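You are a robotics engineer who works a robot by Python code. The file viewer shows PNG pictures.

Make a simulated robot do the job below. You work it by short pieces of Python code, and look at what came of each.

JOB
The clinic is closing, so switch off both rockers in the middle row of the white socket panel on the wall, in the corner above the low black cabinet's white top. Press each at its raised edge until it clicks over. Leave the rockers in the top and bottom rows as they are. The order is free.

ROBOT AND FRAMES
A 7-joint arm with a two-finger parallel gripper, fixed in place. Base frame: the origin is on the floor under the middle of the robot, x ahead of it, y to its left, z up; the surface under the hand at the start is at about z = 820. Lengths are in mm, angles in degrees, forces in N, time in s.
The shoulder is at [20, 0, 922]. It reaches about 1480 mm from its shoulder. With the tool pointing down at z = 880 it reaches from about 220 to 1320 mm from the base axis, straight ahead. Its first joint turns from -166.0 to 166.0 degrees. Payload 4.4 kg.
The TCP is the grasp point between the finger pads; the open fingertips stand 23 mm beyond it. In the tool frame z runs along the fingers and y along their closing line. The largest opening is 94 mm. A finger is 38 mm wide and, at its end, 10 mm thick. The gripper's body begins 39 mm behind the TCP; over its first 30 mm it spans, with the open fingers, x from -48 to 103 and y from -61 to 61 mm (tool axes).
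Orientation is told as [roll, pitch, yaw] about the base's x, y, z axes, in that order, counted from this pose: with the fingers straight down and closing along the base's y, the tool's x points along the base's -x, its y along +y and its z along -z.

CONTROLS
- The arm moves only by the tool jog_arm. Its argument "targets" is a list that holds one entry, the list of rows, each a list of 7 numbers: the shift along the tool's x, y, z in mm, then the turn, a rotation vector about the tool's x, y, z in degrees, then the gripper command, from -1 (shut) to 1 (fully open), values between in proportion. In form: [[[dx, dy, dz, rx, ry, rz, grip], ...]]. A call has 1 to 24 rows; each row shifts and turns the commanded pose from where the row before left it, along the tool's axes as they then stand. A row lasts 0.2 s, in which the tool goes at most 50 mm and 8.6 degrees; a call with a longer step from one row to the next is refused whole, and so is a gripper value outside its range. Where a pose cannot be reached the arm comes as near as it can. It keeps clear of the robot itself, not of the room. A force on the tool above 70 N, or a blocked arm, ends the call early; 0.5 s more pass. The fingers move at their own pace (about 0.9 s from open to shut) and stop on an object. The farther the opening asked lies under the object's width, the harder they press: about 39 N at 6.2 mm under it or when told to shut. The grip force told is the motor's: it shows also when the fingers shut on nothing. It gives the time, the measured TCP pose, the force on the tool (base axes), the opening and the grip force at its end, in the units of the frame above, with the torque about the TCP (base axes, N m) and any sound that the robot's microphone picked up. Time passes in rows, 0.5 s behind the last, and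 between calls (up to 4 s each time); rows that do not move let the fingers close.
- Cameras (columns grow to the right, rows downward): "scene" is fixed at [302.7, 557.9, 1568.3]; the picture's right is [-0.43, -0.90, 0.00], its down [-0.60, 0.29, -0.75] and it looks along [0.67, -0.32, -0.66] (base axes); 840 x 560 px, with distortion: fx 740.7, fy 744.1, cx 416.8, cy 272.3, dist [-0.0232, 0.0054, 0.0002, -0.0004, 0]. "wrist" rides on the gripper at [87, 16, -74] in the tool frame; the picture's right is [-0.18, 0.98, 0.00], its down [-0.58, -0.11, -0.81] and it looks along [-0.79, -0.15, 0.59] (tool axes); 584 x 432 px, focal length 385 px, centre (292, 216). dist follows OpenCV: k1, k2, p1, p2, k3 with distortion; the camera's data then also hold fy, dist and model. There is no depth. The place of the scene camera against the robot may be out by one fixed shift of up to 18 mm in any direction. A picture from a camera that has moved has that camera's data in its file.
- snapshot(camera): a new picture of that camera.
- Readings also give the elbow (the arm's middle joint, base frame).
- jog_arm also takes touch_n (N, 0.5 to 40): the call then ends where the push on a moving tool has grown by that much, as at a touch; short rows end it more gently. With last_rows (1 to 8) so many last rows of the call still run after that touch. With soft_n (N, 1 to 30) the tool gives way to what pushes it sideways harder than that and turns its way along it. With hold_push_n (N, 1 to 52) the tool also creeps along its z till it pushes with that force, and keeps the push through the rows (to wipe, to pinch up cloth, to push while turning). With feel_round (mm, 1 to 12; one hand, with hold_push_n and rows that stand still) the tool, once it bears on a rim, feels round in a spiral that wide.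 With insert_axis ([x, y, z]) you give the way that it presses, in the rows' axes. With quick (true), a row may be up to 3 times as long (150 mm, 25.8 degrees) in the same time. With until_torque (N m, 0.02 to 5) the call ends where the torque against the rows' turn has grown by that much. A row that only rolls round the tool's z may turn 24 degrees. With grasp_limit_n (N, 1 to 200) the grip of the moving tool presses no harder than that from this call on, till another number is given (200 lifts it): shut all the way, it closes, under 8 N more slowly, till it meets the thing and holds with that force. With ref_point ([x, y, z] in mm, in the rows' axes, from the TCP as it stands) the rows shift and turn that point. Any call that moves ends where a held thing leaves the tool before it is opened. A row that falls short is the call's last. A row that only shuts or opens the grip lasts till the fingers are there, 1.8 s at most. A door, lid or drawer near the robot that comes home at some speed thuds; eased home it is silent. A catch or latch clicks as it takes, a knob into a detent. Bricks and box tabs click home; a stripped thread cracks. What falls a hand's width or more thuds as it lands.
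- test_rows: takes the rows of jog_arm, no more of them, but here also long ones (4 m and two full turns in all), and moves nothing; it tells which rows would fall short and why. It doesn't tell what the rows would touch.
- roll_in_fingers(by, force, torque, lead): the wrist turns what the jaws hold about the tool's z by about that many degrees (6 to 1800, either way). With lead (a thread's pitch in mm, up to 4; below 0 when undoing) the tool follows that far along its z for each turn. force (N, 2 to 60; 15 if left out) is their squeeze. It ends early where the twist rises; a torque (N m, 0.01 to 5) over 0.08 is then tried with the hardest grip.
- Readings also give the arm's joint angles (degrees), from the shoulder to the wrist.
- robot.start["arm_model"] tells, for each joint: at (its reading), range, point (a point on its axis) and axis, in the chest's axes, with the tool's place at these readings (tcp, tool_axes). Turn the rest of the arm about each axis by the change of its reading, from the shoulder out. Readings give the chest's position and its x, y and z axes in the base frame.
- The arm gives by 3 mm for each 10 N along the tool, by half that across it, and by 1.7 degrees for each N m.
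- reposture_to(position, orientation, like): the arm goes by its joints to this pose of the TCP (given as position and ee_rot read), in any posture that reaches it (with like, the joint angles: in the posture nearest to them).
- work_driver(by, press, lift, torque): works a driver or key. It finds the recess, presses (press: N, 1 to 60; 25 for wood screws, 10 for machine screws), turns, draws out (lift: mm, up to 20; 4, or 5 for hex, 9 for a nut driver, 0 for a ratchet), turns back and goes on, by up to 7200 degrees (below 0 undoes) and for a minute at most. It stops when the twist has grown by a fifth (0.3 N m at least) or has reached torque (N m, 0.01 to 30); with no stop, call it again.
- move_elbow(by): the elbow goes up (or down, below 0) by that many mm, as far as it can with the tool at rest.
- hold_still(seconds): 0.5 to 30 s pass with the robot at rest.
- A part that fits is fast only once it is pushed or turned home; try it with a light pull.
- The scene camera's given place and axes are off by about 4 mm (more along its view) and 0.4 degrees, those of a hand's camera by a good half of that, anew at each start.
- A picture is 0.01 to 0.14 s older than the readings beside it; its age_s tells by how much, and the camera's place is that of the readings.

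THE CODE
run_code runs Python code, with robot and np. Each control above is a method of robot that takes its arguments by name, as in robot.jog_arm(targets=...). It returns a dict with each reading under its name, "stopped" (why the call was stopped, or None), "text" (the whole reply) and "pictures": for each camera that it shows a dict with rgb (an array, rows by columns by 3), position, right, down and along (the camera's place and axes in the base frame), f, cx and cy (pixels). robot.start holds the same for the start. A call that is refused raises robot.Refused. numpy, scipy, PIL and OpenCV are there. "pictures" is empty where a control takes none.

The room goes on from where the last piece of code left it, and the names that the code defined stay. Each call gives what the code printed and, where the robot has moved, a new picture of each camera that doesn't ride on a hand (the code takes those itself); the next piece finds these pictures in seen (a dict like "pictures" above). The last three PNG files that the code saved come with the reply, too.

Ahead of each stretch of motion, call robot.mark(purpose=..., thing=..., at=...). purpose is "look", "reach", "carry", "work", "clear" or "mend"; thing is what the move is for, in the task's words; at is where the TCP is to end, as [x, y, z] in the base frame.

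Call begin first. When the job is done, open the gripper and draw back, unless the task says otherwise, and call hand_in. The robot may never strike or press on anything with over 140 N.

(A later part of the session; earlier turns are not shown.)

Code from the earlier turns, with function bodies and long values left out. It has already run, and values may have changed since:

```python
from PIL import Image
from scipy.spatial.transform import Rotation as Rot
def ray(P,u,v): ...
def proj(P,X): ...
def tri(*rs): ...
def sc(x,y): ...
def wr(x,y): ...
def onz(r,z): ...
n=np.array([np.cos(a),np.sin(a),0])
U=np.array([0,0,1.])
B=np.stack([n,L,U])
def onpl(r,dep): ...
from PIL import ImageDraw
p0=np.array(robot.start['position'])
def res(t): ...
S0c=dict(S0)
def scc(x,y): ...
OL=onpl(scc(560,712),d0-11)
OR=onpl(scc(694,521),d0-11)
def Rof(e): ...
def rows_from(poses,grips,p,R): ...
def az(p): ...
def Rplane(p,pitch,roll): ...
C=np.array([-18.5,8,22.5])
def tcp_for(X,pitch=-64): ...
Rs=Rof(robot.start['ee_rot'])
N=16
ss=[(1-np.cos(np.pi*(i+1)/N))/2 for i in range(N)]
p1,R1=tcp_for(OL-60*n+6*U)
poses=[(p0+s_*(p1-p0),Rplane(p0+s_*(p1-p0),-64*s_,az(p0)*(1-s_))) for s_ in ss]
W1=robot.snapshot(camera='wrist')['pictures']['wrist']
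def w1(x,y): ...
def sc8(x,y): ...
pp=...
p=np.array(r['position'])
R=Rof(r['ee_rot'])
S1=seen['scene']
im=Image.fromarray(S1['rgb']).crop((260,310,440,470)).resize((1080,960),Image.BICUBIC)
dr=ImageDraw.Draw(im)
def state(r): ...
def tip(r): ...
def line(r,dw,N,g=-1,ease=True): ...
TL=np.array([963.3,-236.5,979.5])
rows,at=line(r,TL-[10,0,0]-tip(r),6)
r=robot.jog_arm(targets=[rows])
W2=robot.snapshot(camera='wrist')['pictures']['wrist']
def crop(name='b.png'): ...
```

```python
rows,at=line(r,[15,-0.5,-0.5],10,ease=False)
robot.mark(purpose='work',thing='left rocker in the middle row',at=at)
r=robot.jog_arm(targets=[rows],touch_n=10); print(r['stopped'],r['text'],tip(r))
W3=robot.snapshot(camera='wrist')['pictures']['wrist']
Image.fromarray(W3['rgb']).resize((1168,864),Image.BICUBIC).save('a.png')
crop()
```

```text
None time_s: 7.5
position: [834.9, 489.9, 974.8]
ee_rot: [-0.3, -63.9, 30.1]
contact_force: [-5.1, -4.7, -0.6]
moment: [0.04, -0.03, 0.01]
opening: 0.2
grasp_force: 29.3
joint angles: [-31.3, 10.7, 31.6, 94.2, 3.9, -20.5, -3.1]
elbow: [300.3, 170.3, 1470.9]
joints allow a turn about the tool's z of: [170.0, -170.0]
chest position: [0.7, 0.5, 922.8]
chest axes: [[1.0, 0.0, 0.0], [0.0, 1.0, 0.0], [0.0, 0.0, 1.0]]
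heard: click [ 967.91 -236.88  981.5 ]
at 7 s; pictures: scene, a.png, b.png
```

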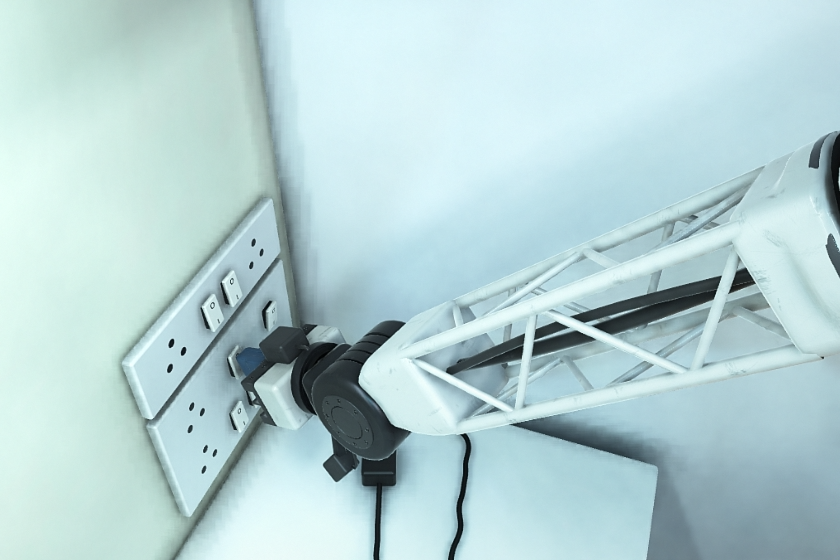

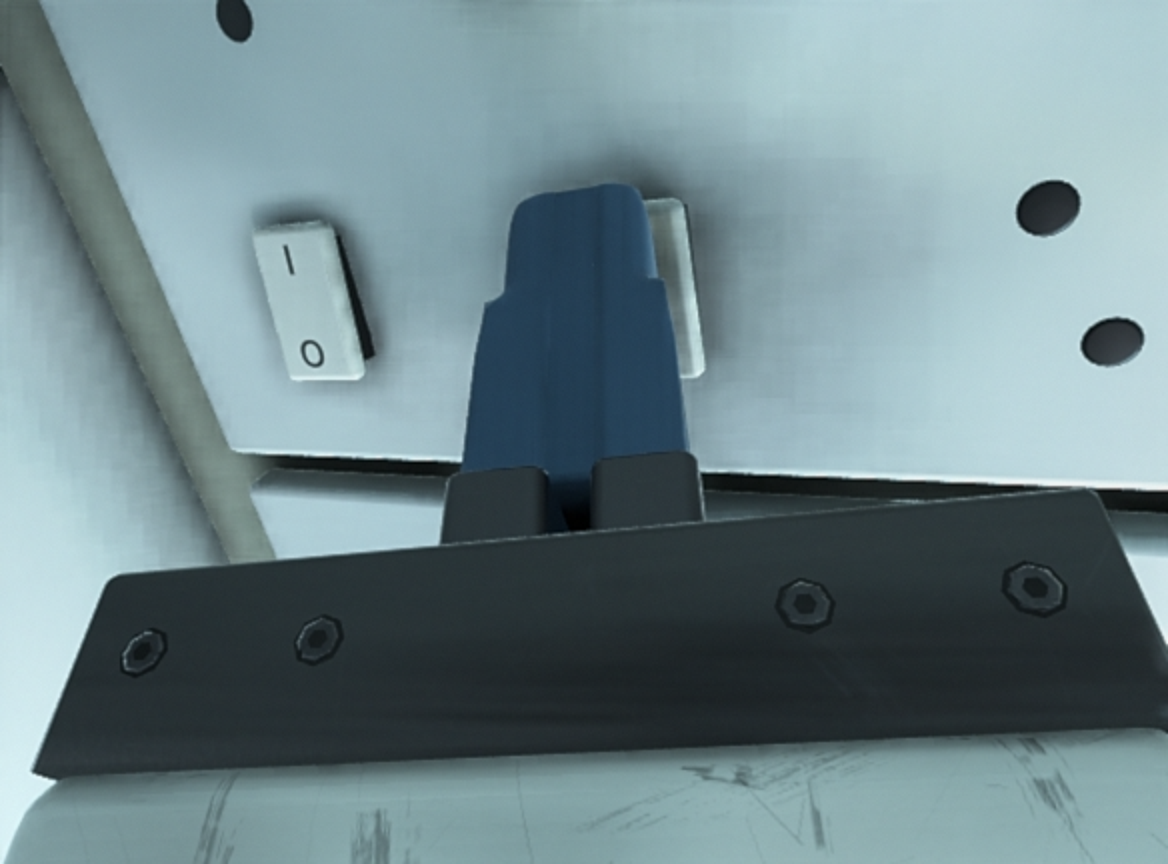

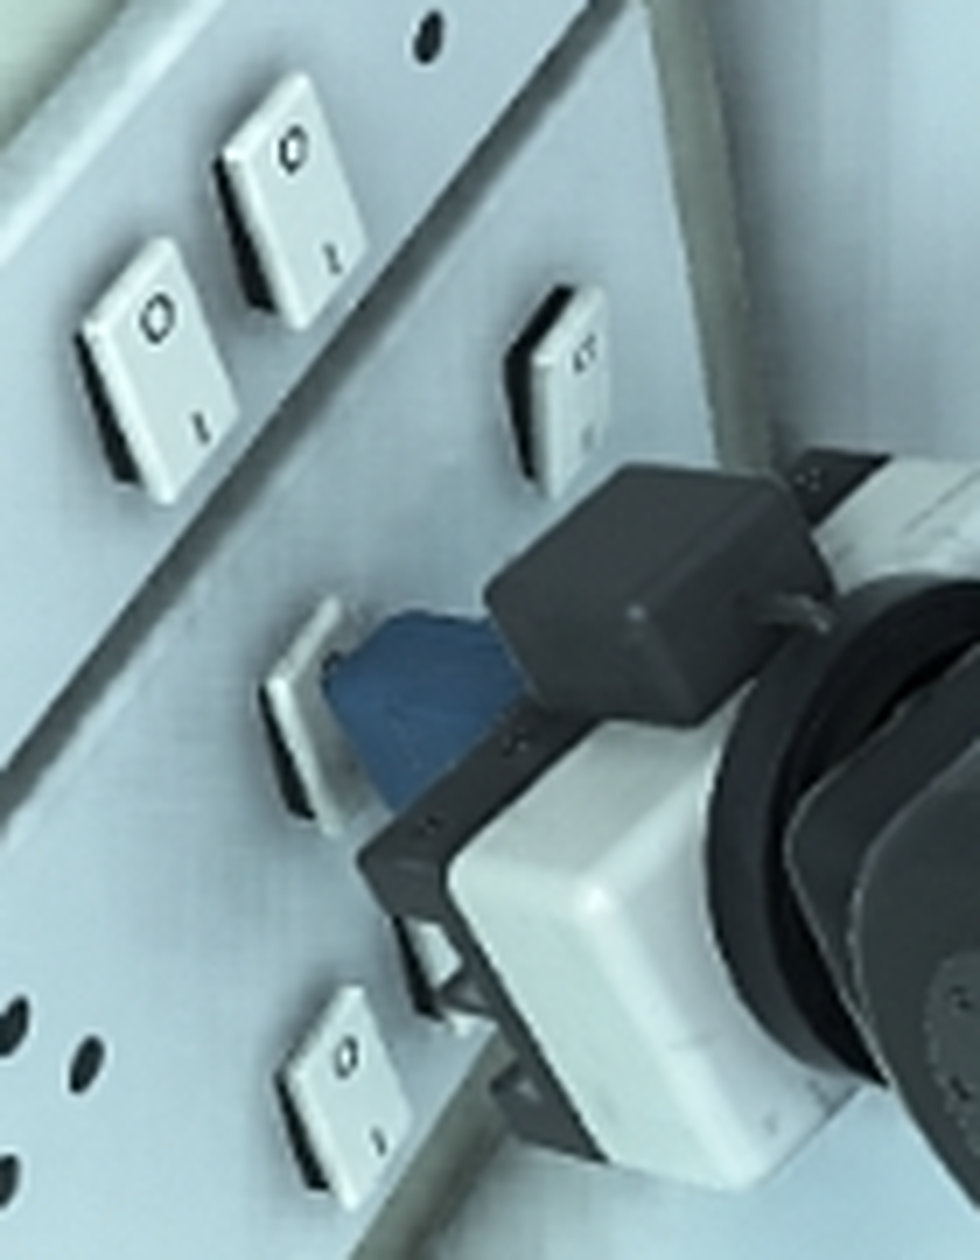

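```python
p,R=state(r); c0=p+R@C
P=np.array([[0,0,0],[-36,0,0],[-38,-74.7,0],[-15,-74.7,0.]])
N=10;poses=[]
for i in range(N):
    k=(1-np.cos(np.pi*(i+1)/N))/2
    d=(1-k)**3*P[0]+3*k*(1-k)**2*P[1]+3*k*k*(1-k)*P[2]+k**3*P[3]
    Q=Rot.from_euler('z',-2.0*d[1]/-74.7,degrees=True).as_matrix()@R
    poses.append((c0+B.T@d-Q@C,Q))
rows=rows_from(poses,[-1]*N,p,R)
robot.mark(purpose='reach',thing='right rocker in the middle row',at=[float(v) for v in poses[-1][0]])
r=robot.jog_arm(targets=[rows]); print(r['stopped'],r['text'],tip(r))
W4=robot.snapshot(camera='wrist')['pictures']['wrist']
Image.fromarray(W4['rgb']).resize((1168,864),Image.BICUBIC).save('a.png')
crop()
```

```text
None time_s: 9.8
position: [875.7, 427.8, 973.9]
ee_rot: [-0.3, -63.9, 28.1]
contact_force: [0.2, 0.3, 0.0]
moment: [-0.01, -0.02, -0.01]
opening: 0.2
grasp_force: 30.0
joint angles: [-26.3, 11.2, 31.7, 93.3, -4.0, -20.2, 2.9]
elbow: [316.0, 146.5, 1466.8]
joints allow a turn about the tool's z of: [170.0, -170.0]
chest position: [0.7, 0.5, 922.8]
chest axes: [[1.0, 0.0, 0.0], [0.0, 1.0, 0.0], [0.0, 0.0, 1.0]] [ 953.35 -310.77  980.6 ]
at 10 s; pictures: scene, a.png, b.png
```

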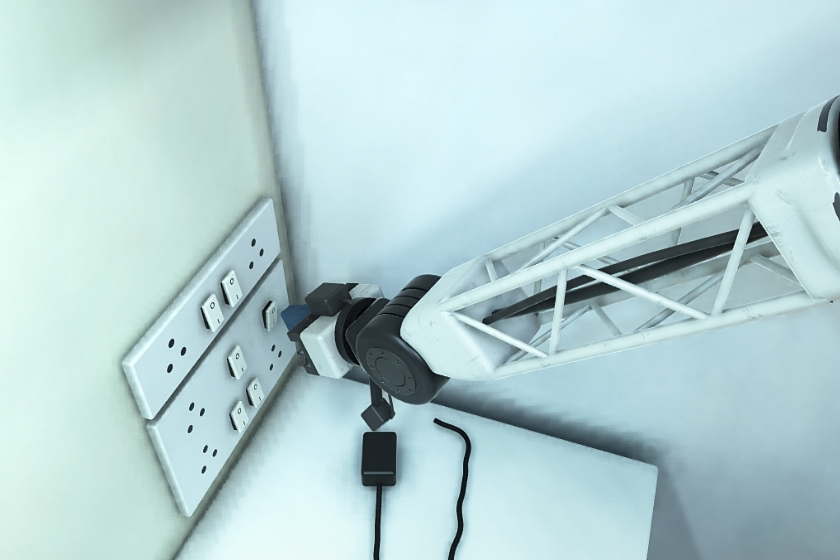

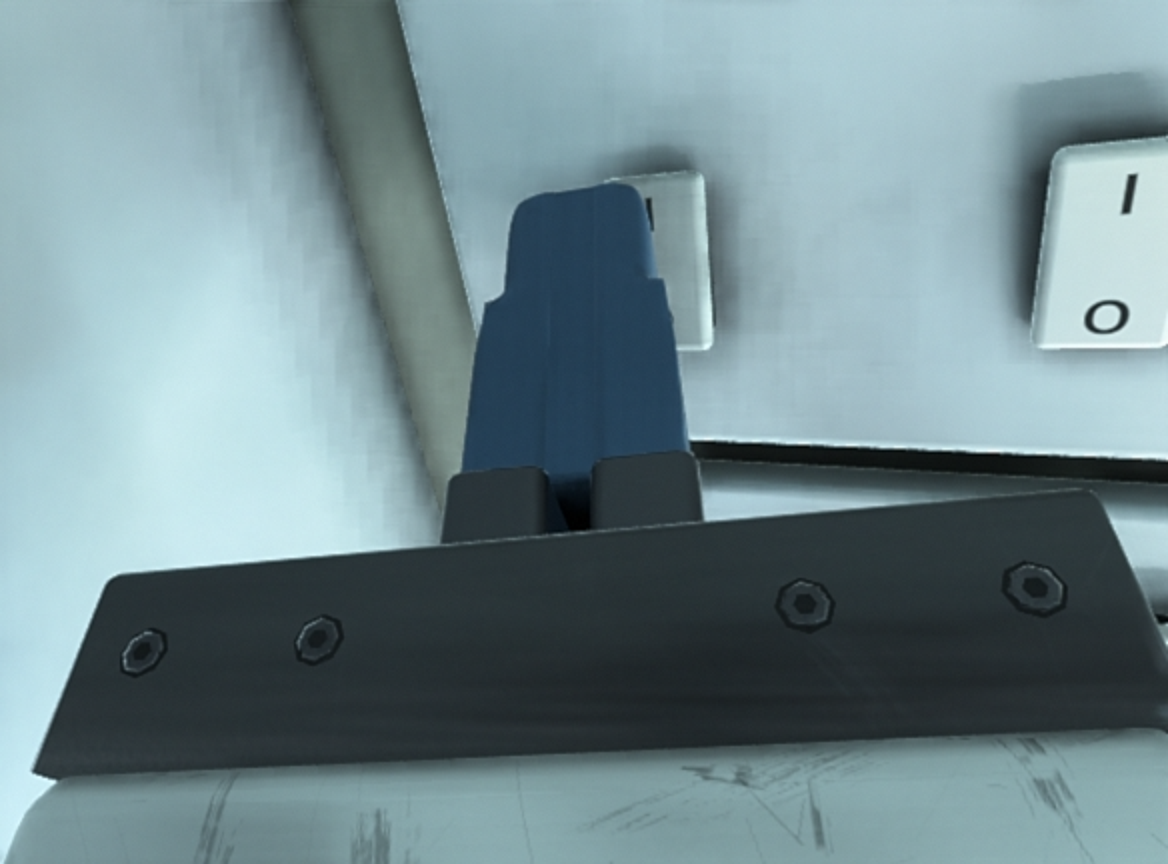

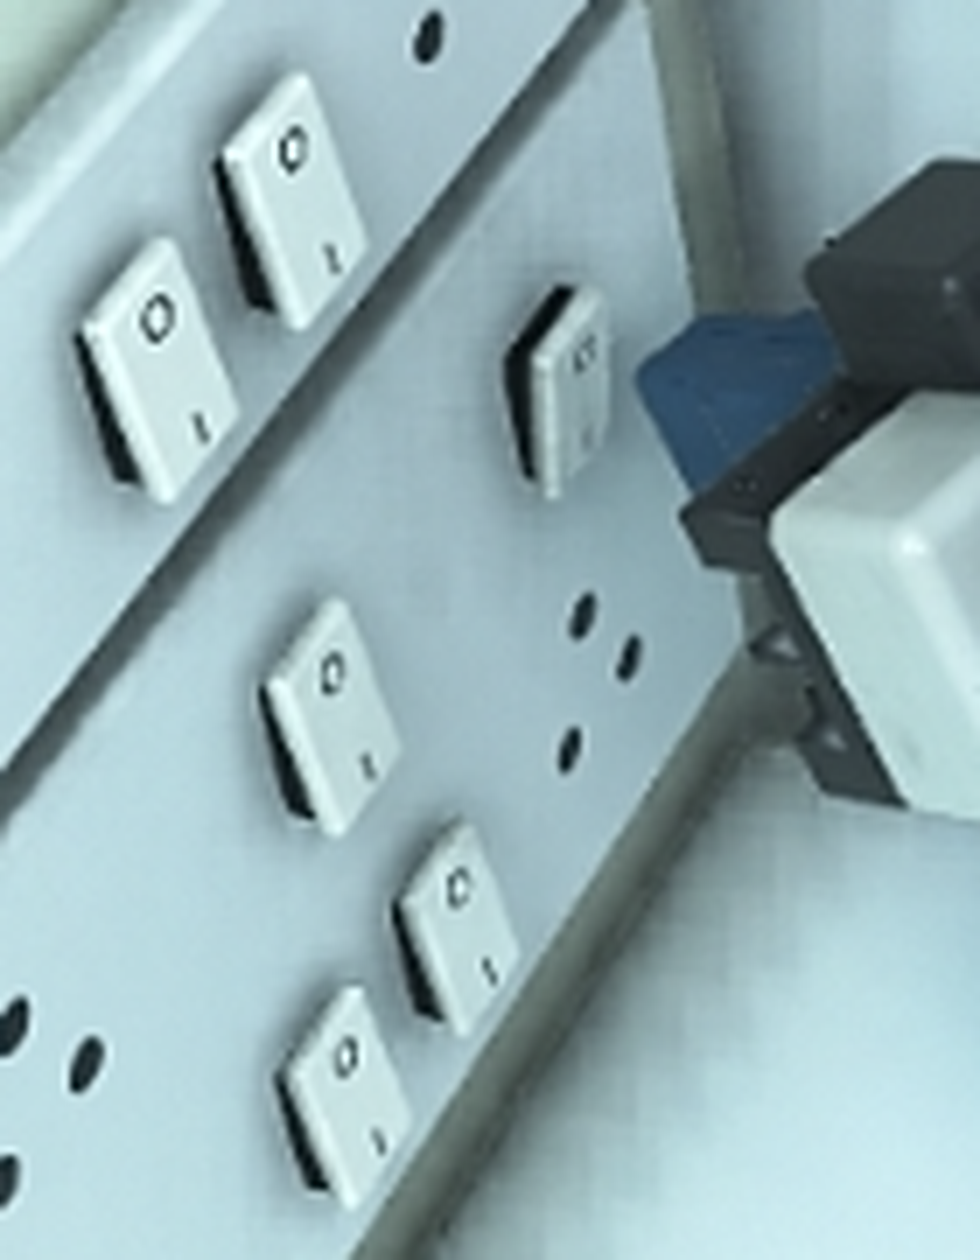

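```python
rows,at=line(r,[16.5,0,-0.3],11,ease=False)
robot.mark(purpose='work',thing='right rocker in the middle row',at=at)
r=robot.jog_arm(targets=[rows],touch_n=10); print(r['stopped'],r['text'],tip(r))
crop()
```

```text
stopped in row 11: the force on the tool changed by as much as was asked; the commanded pose now lies on the row's line, as far along as the tool got time_s: 12.8
position: [887.5, 437.0, 975.0]
ee_rot: [0.1, -64.3, 27.8]
contact_force: [-2.5, -2.2, 2.4]
moment: [0.07, -0.07, 0.01]
opening: 0.2
grasp_force: 29.8
joint angles: [-26.6, 12.2, 31.5, 92.0, -3.5, -20.2, 2.8]
elbow: [323.7, 153.3, 1462.0]
joints allow a turn about the tool's z of: [170.0, -170.0]
chest position: [0.7, 0.5, 922.8]
chest axes: [[1.0, 0.0, 0.0], [0.0, 1.0, 0.0], [0.0, 0.0, 1.0]]
heard: click
stopped in row 11: the force on the tool changed by as much as was asked; the commanded pose now lies on the row's line, as far along as the tool got [ 968.16 -312.48  981.92]
at 13 s; pictures: scene, b.png
```

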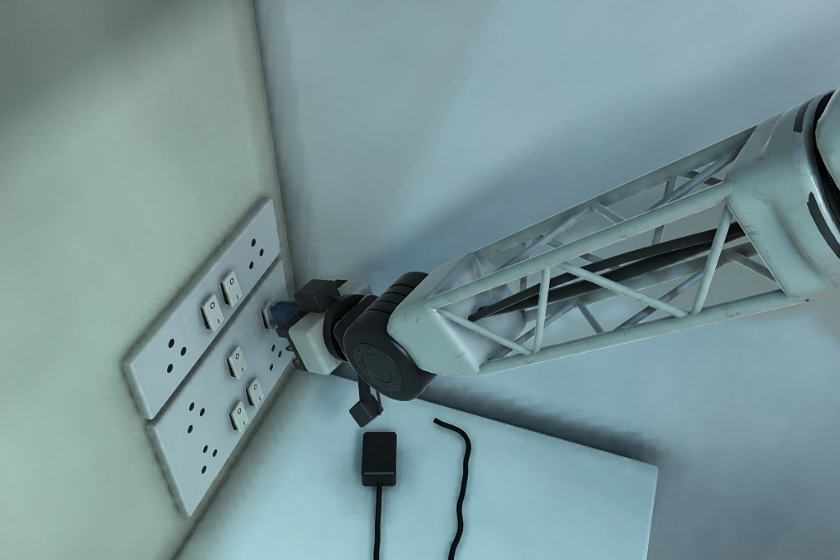

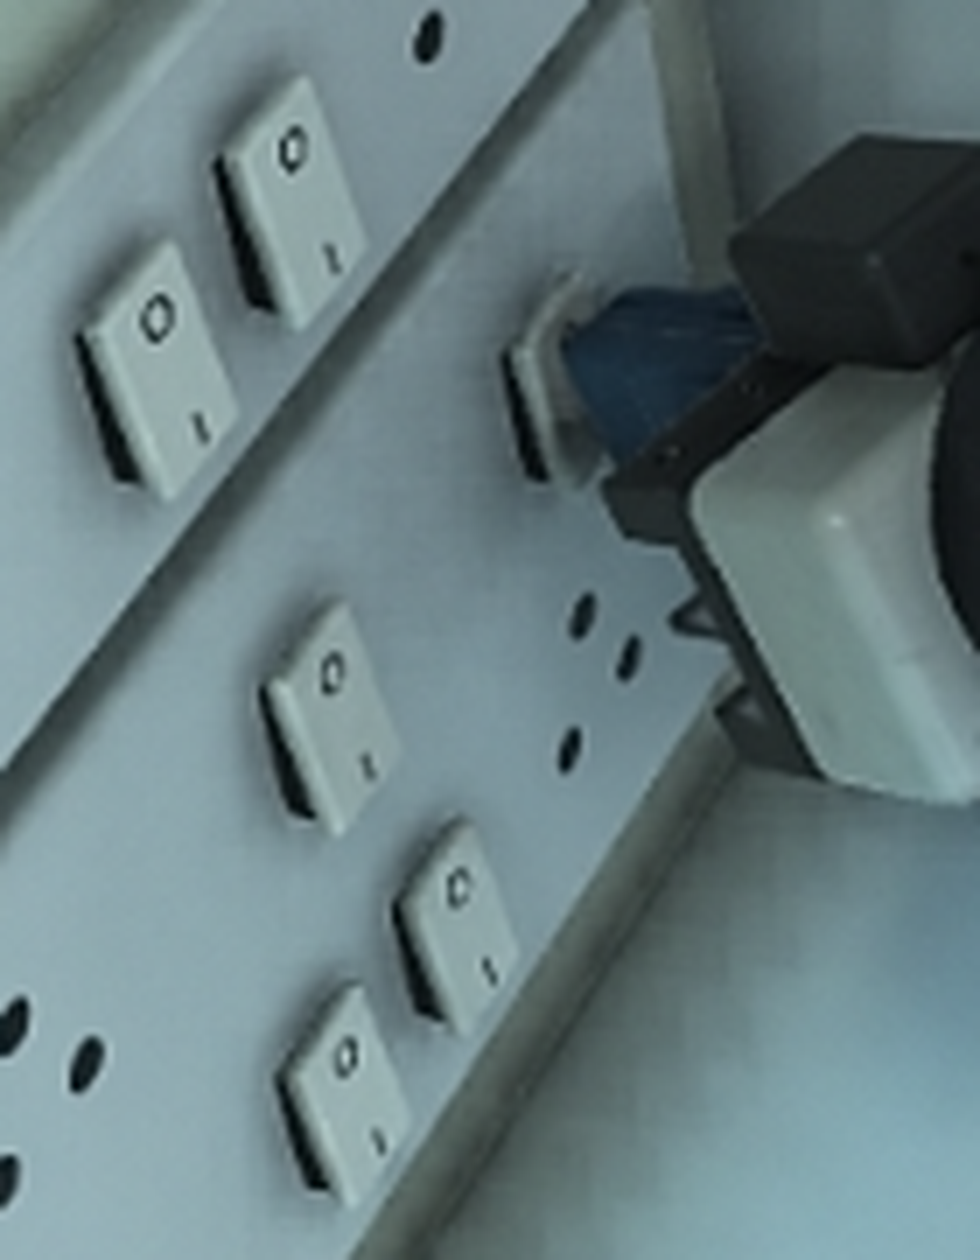

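```python
rows,at=line(r,[-170,55,40],10)
for i,g in enumerate([-1,-1,-1,-1,-.5,0,.5,1,1,1]): rows[i][6]=float(g)
robot.mark(purpose='clear',thing='socket panel',at=at)
r=robot.jog_arm(targets=[rows]); print(r['stopped'],r['text'],tip(r))
s=robot.snapshot(camera='wrist');print(s['text'])
Image.fromarray(s['pictures']['wrist']['rgb']).resize((1168,864),Image.BICUBIC).save('a.png')
crop()
```

```text
None time_s: 15.1
position: [726.2, 356.0, 1015.2]
ee_rot: [0.2, -64.0, 27.6]
contact_force: [0.2, 0.0, -0.7]
moment: [-0.05, -0.03, 0.04]
opening: 94.2
grasp_force: 0.1
joint angles: [-26.5, -4.5, 34.1, 109.1, -3.1, -22.8, 2.3]
elbow: [181.4, 81.6, 1530.5]
joints allow a turn about the tool's z of: [170.0, -170.0]
chest position: [0.7, 0.5, 922.8]
chest axes: [[1.0, 0.0, 0.0], [0.0, 1.0, 0.0], [0.0, 0.0, 1.0]] [ 796.47 -256.97 1021.98]
taken
at 15 s; pictures: scene, a.png, b.png
```

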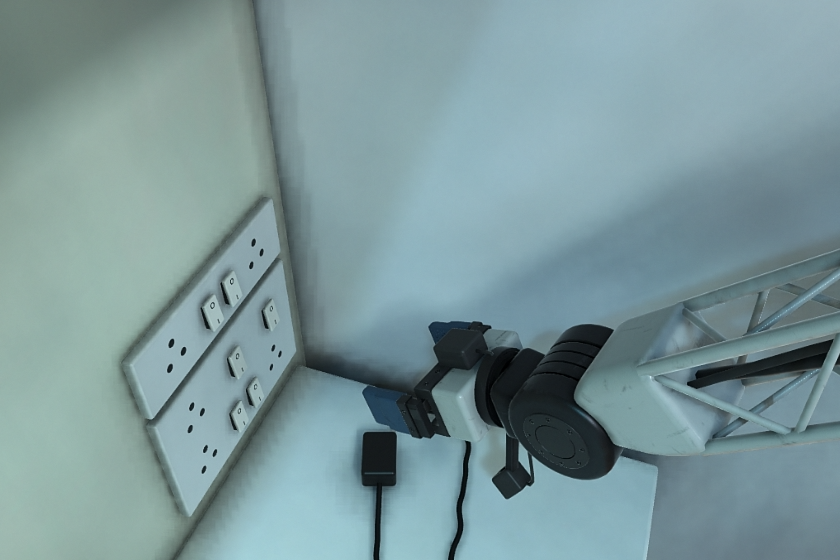

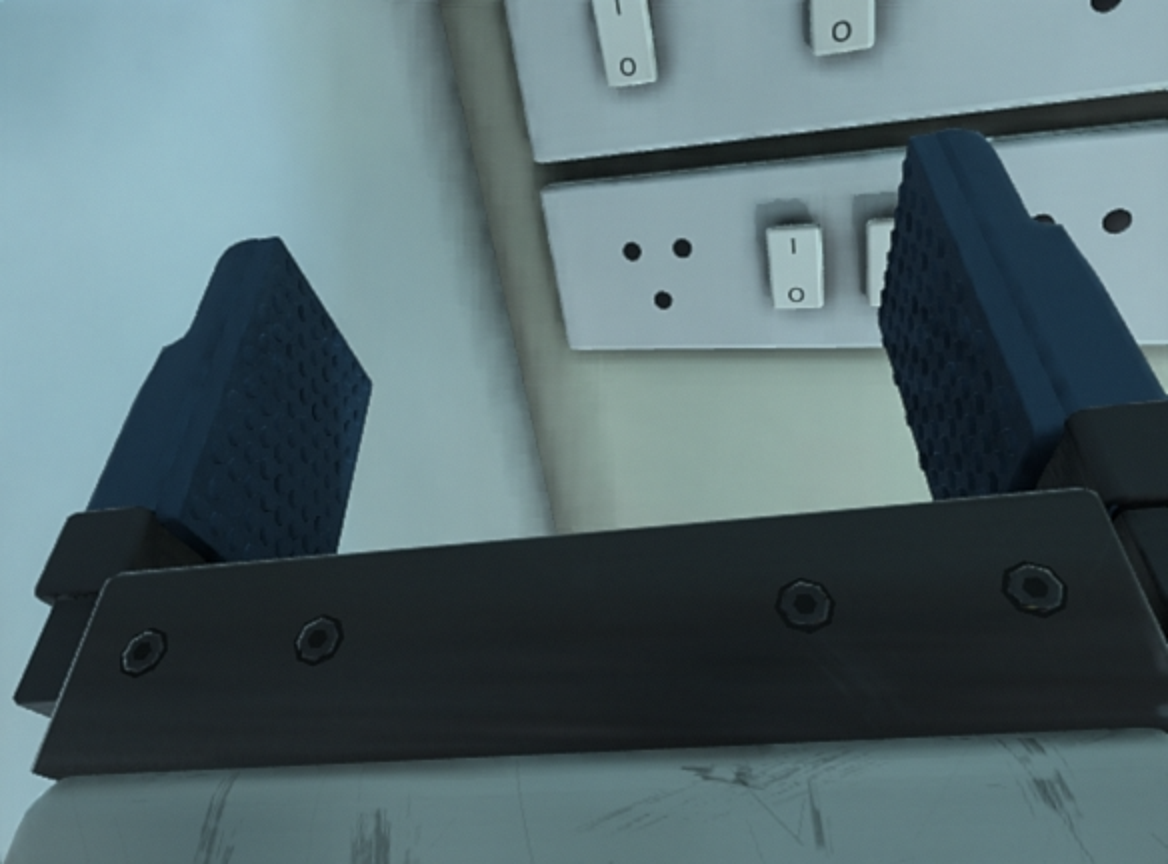

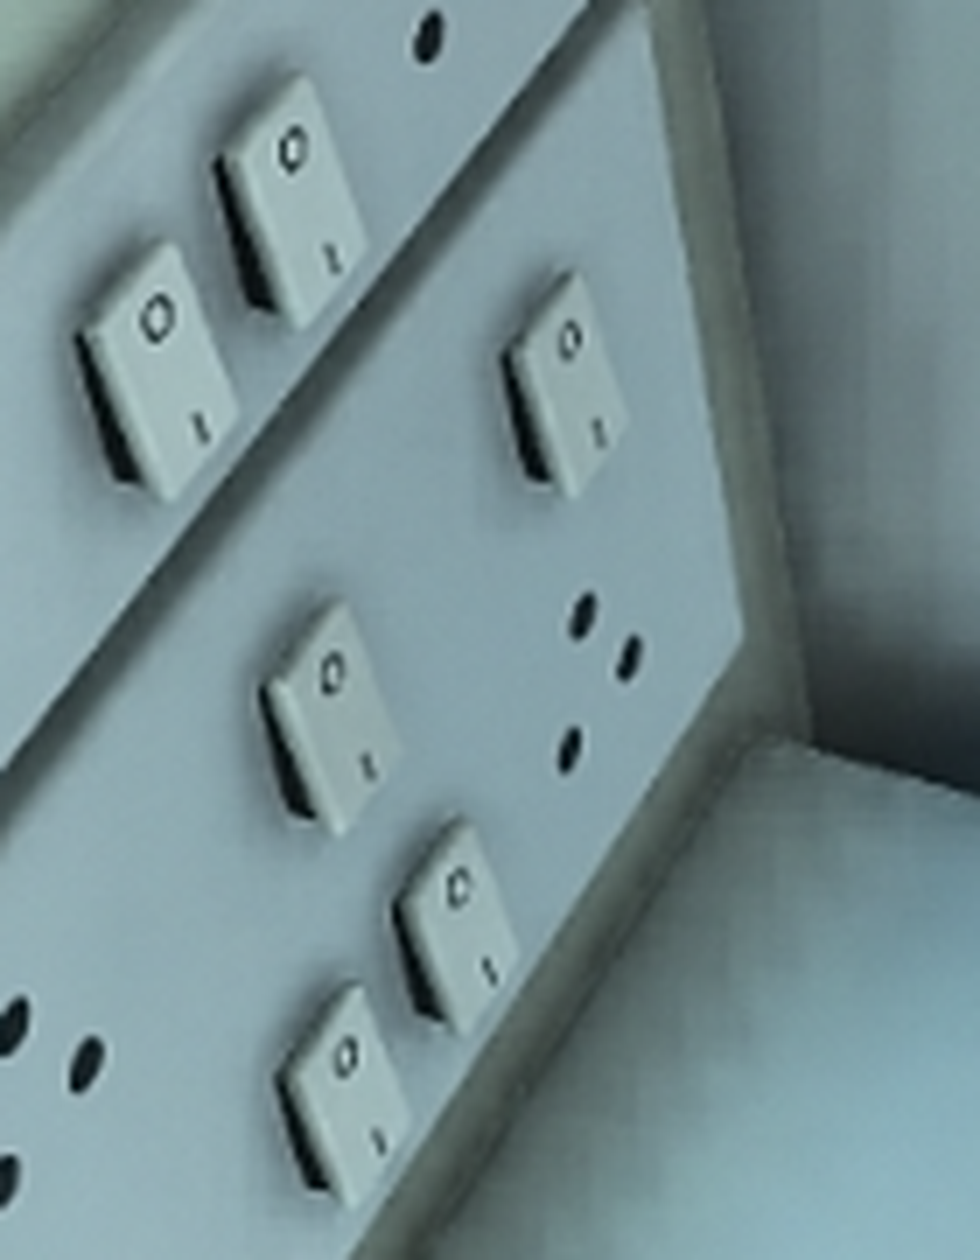

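Request:
hand_in()

```text
Handed in.
```

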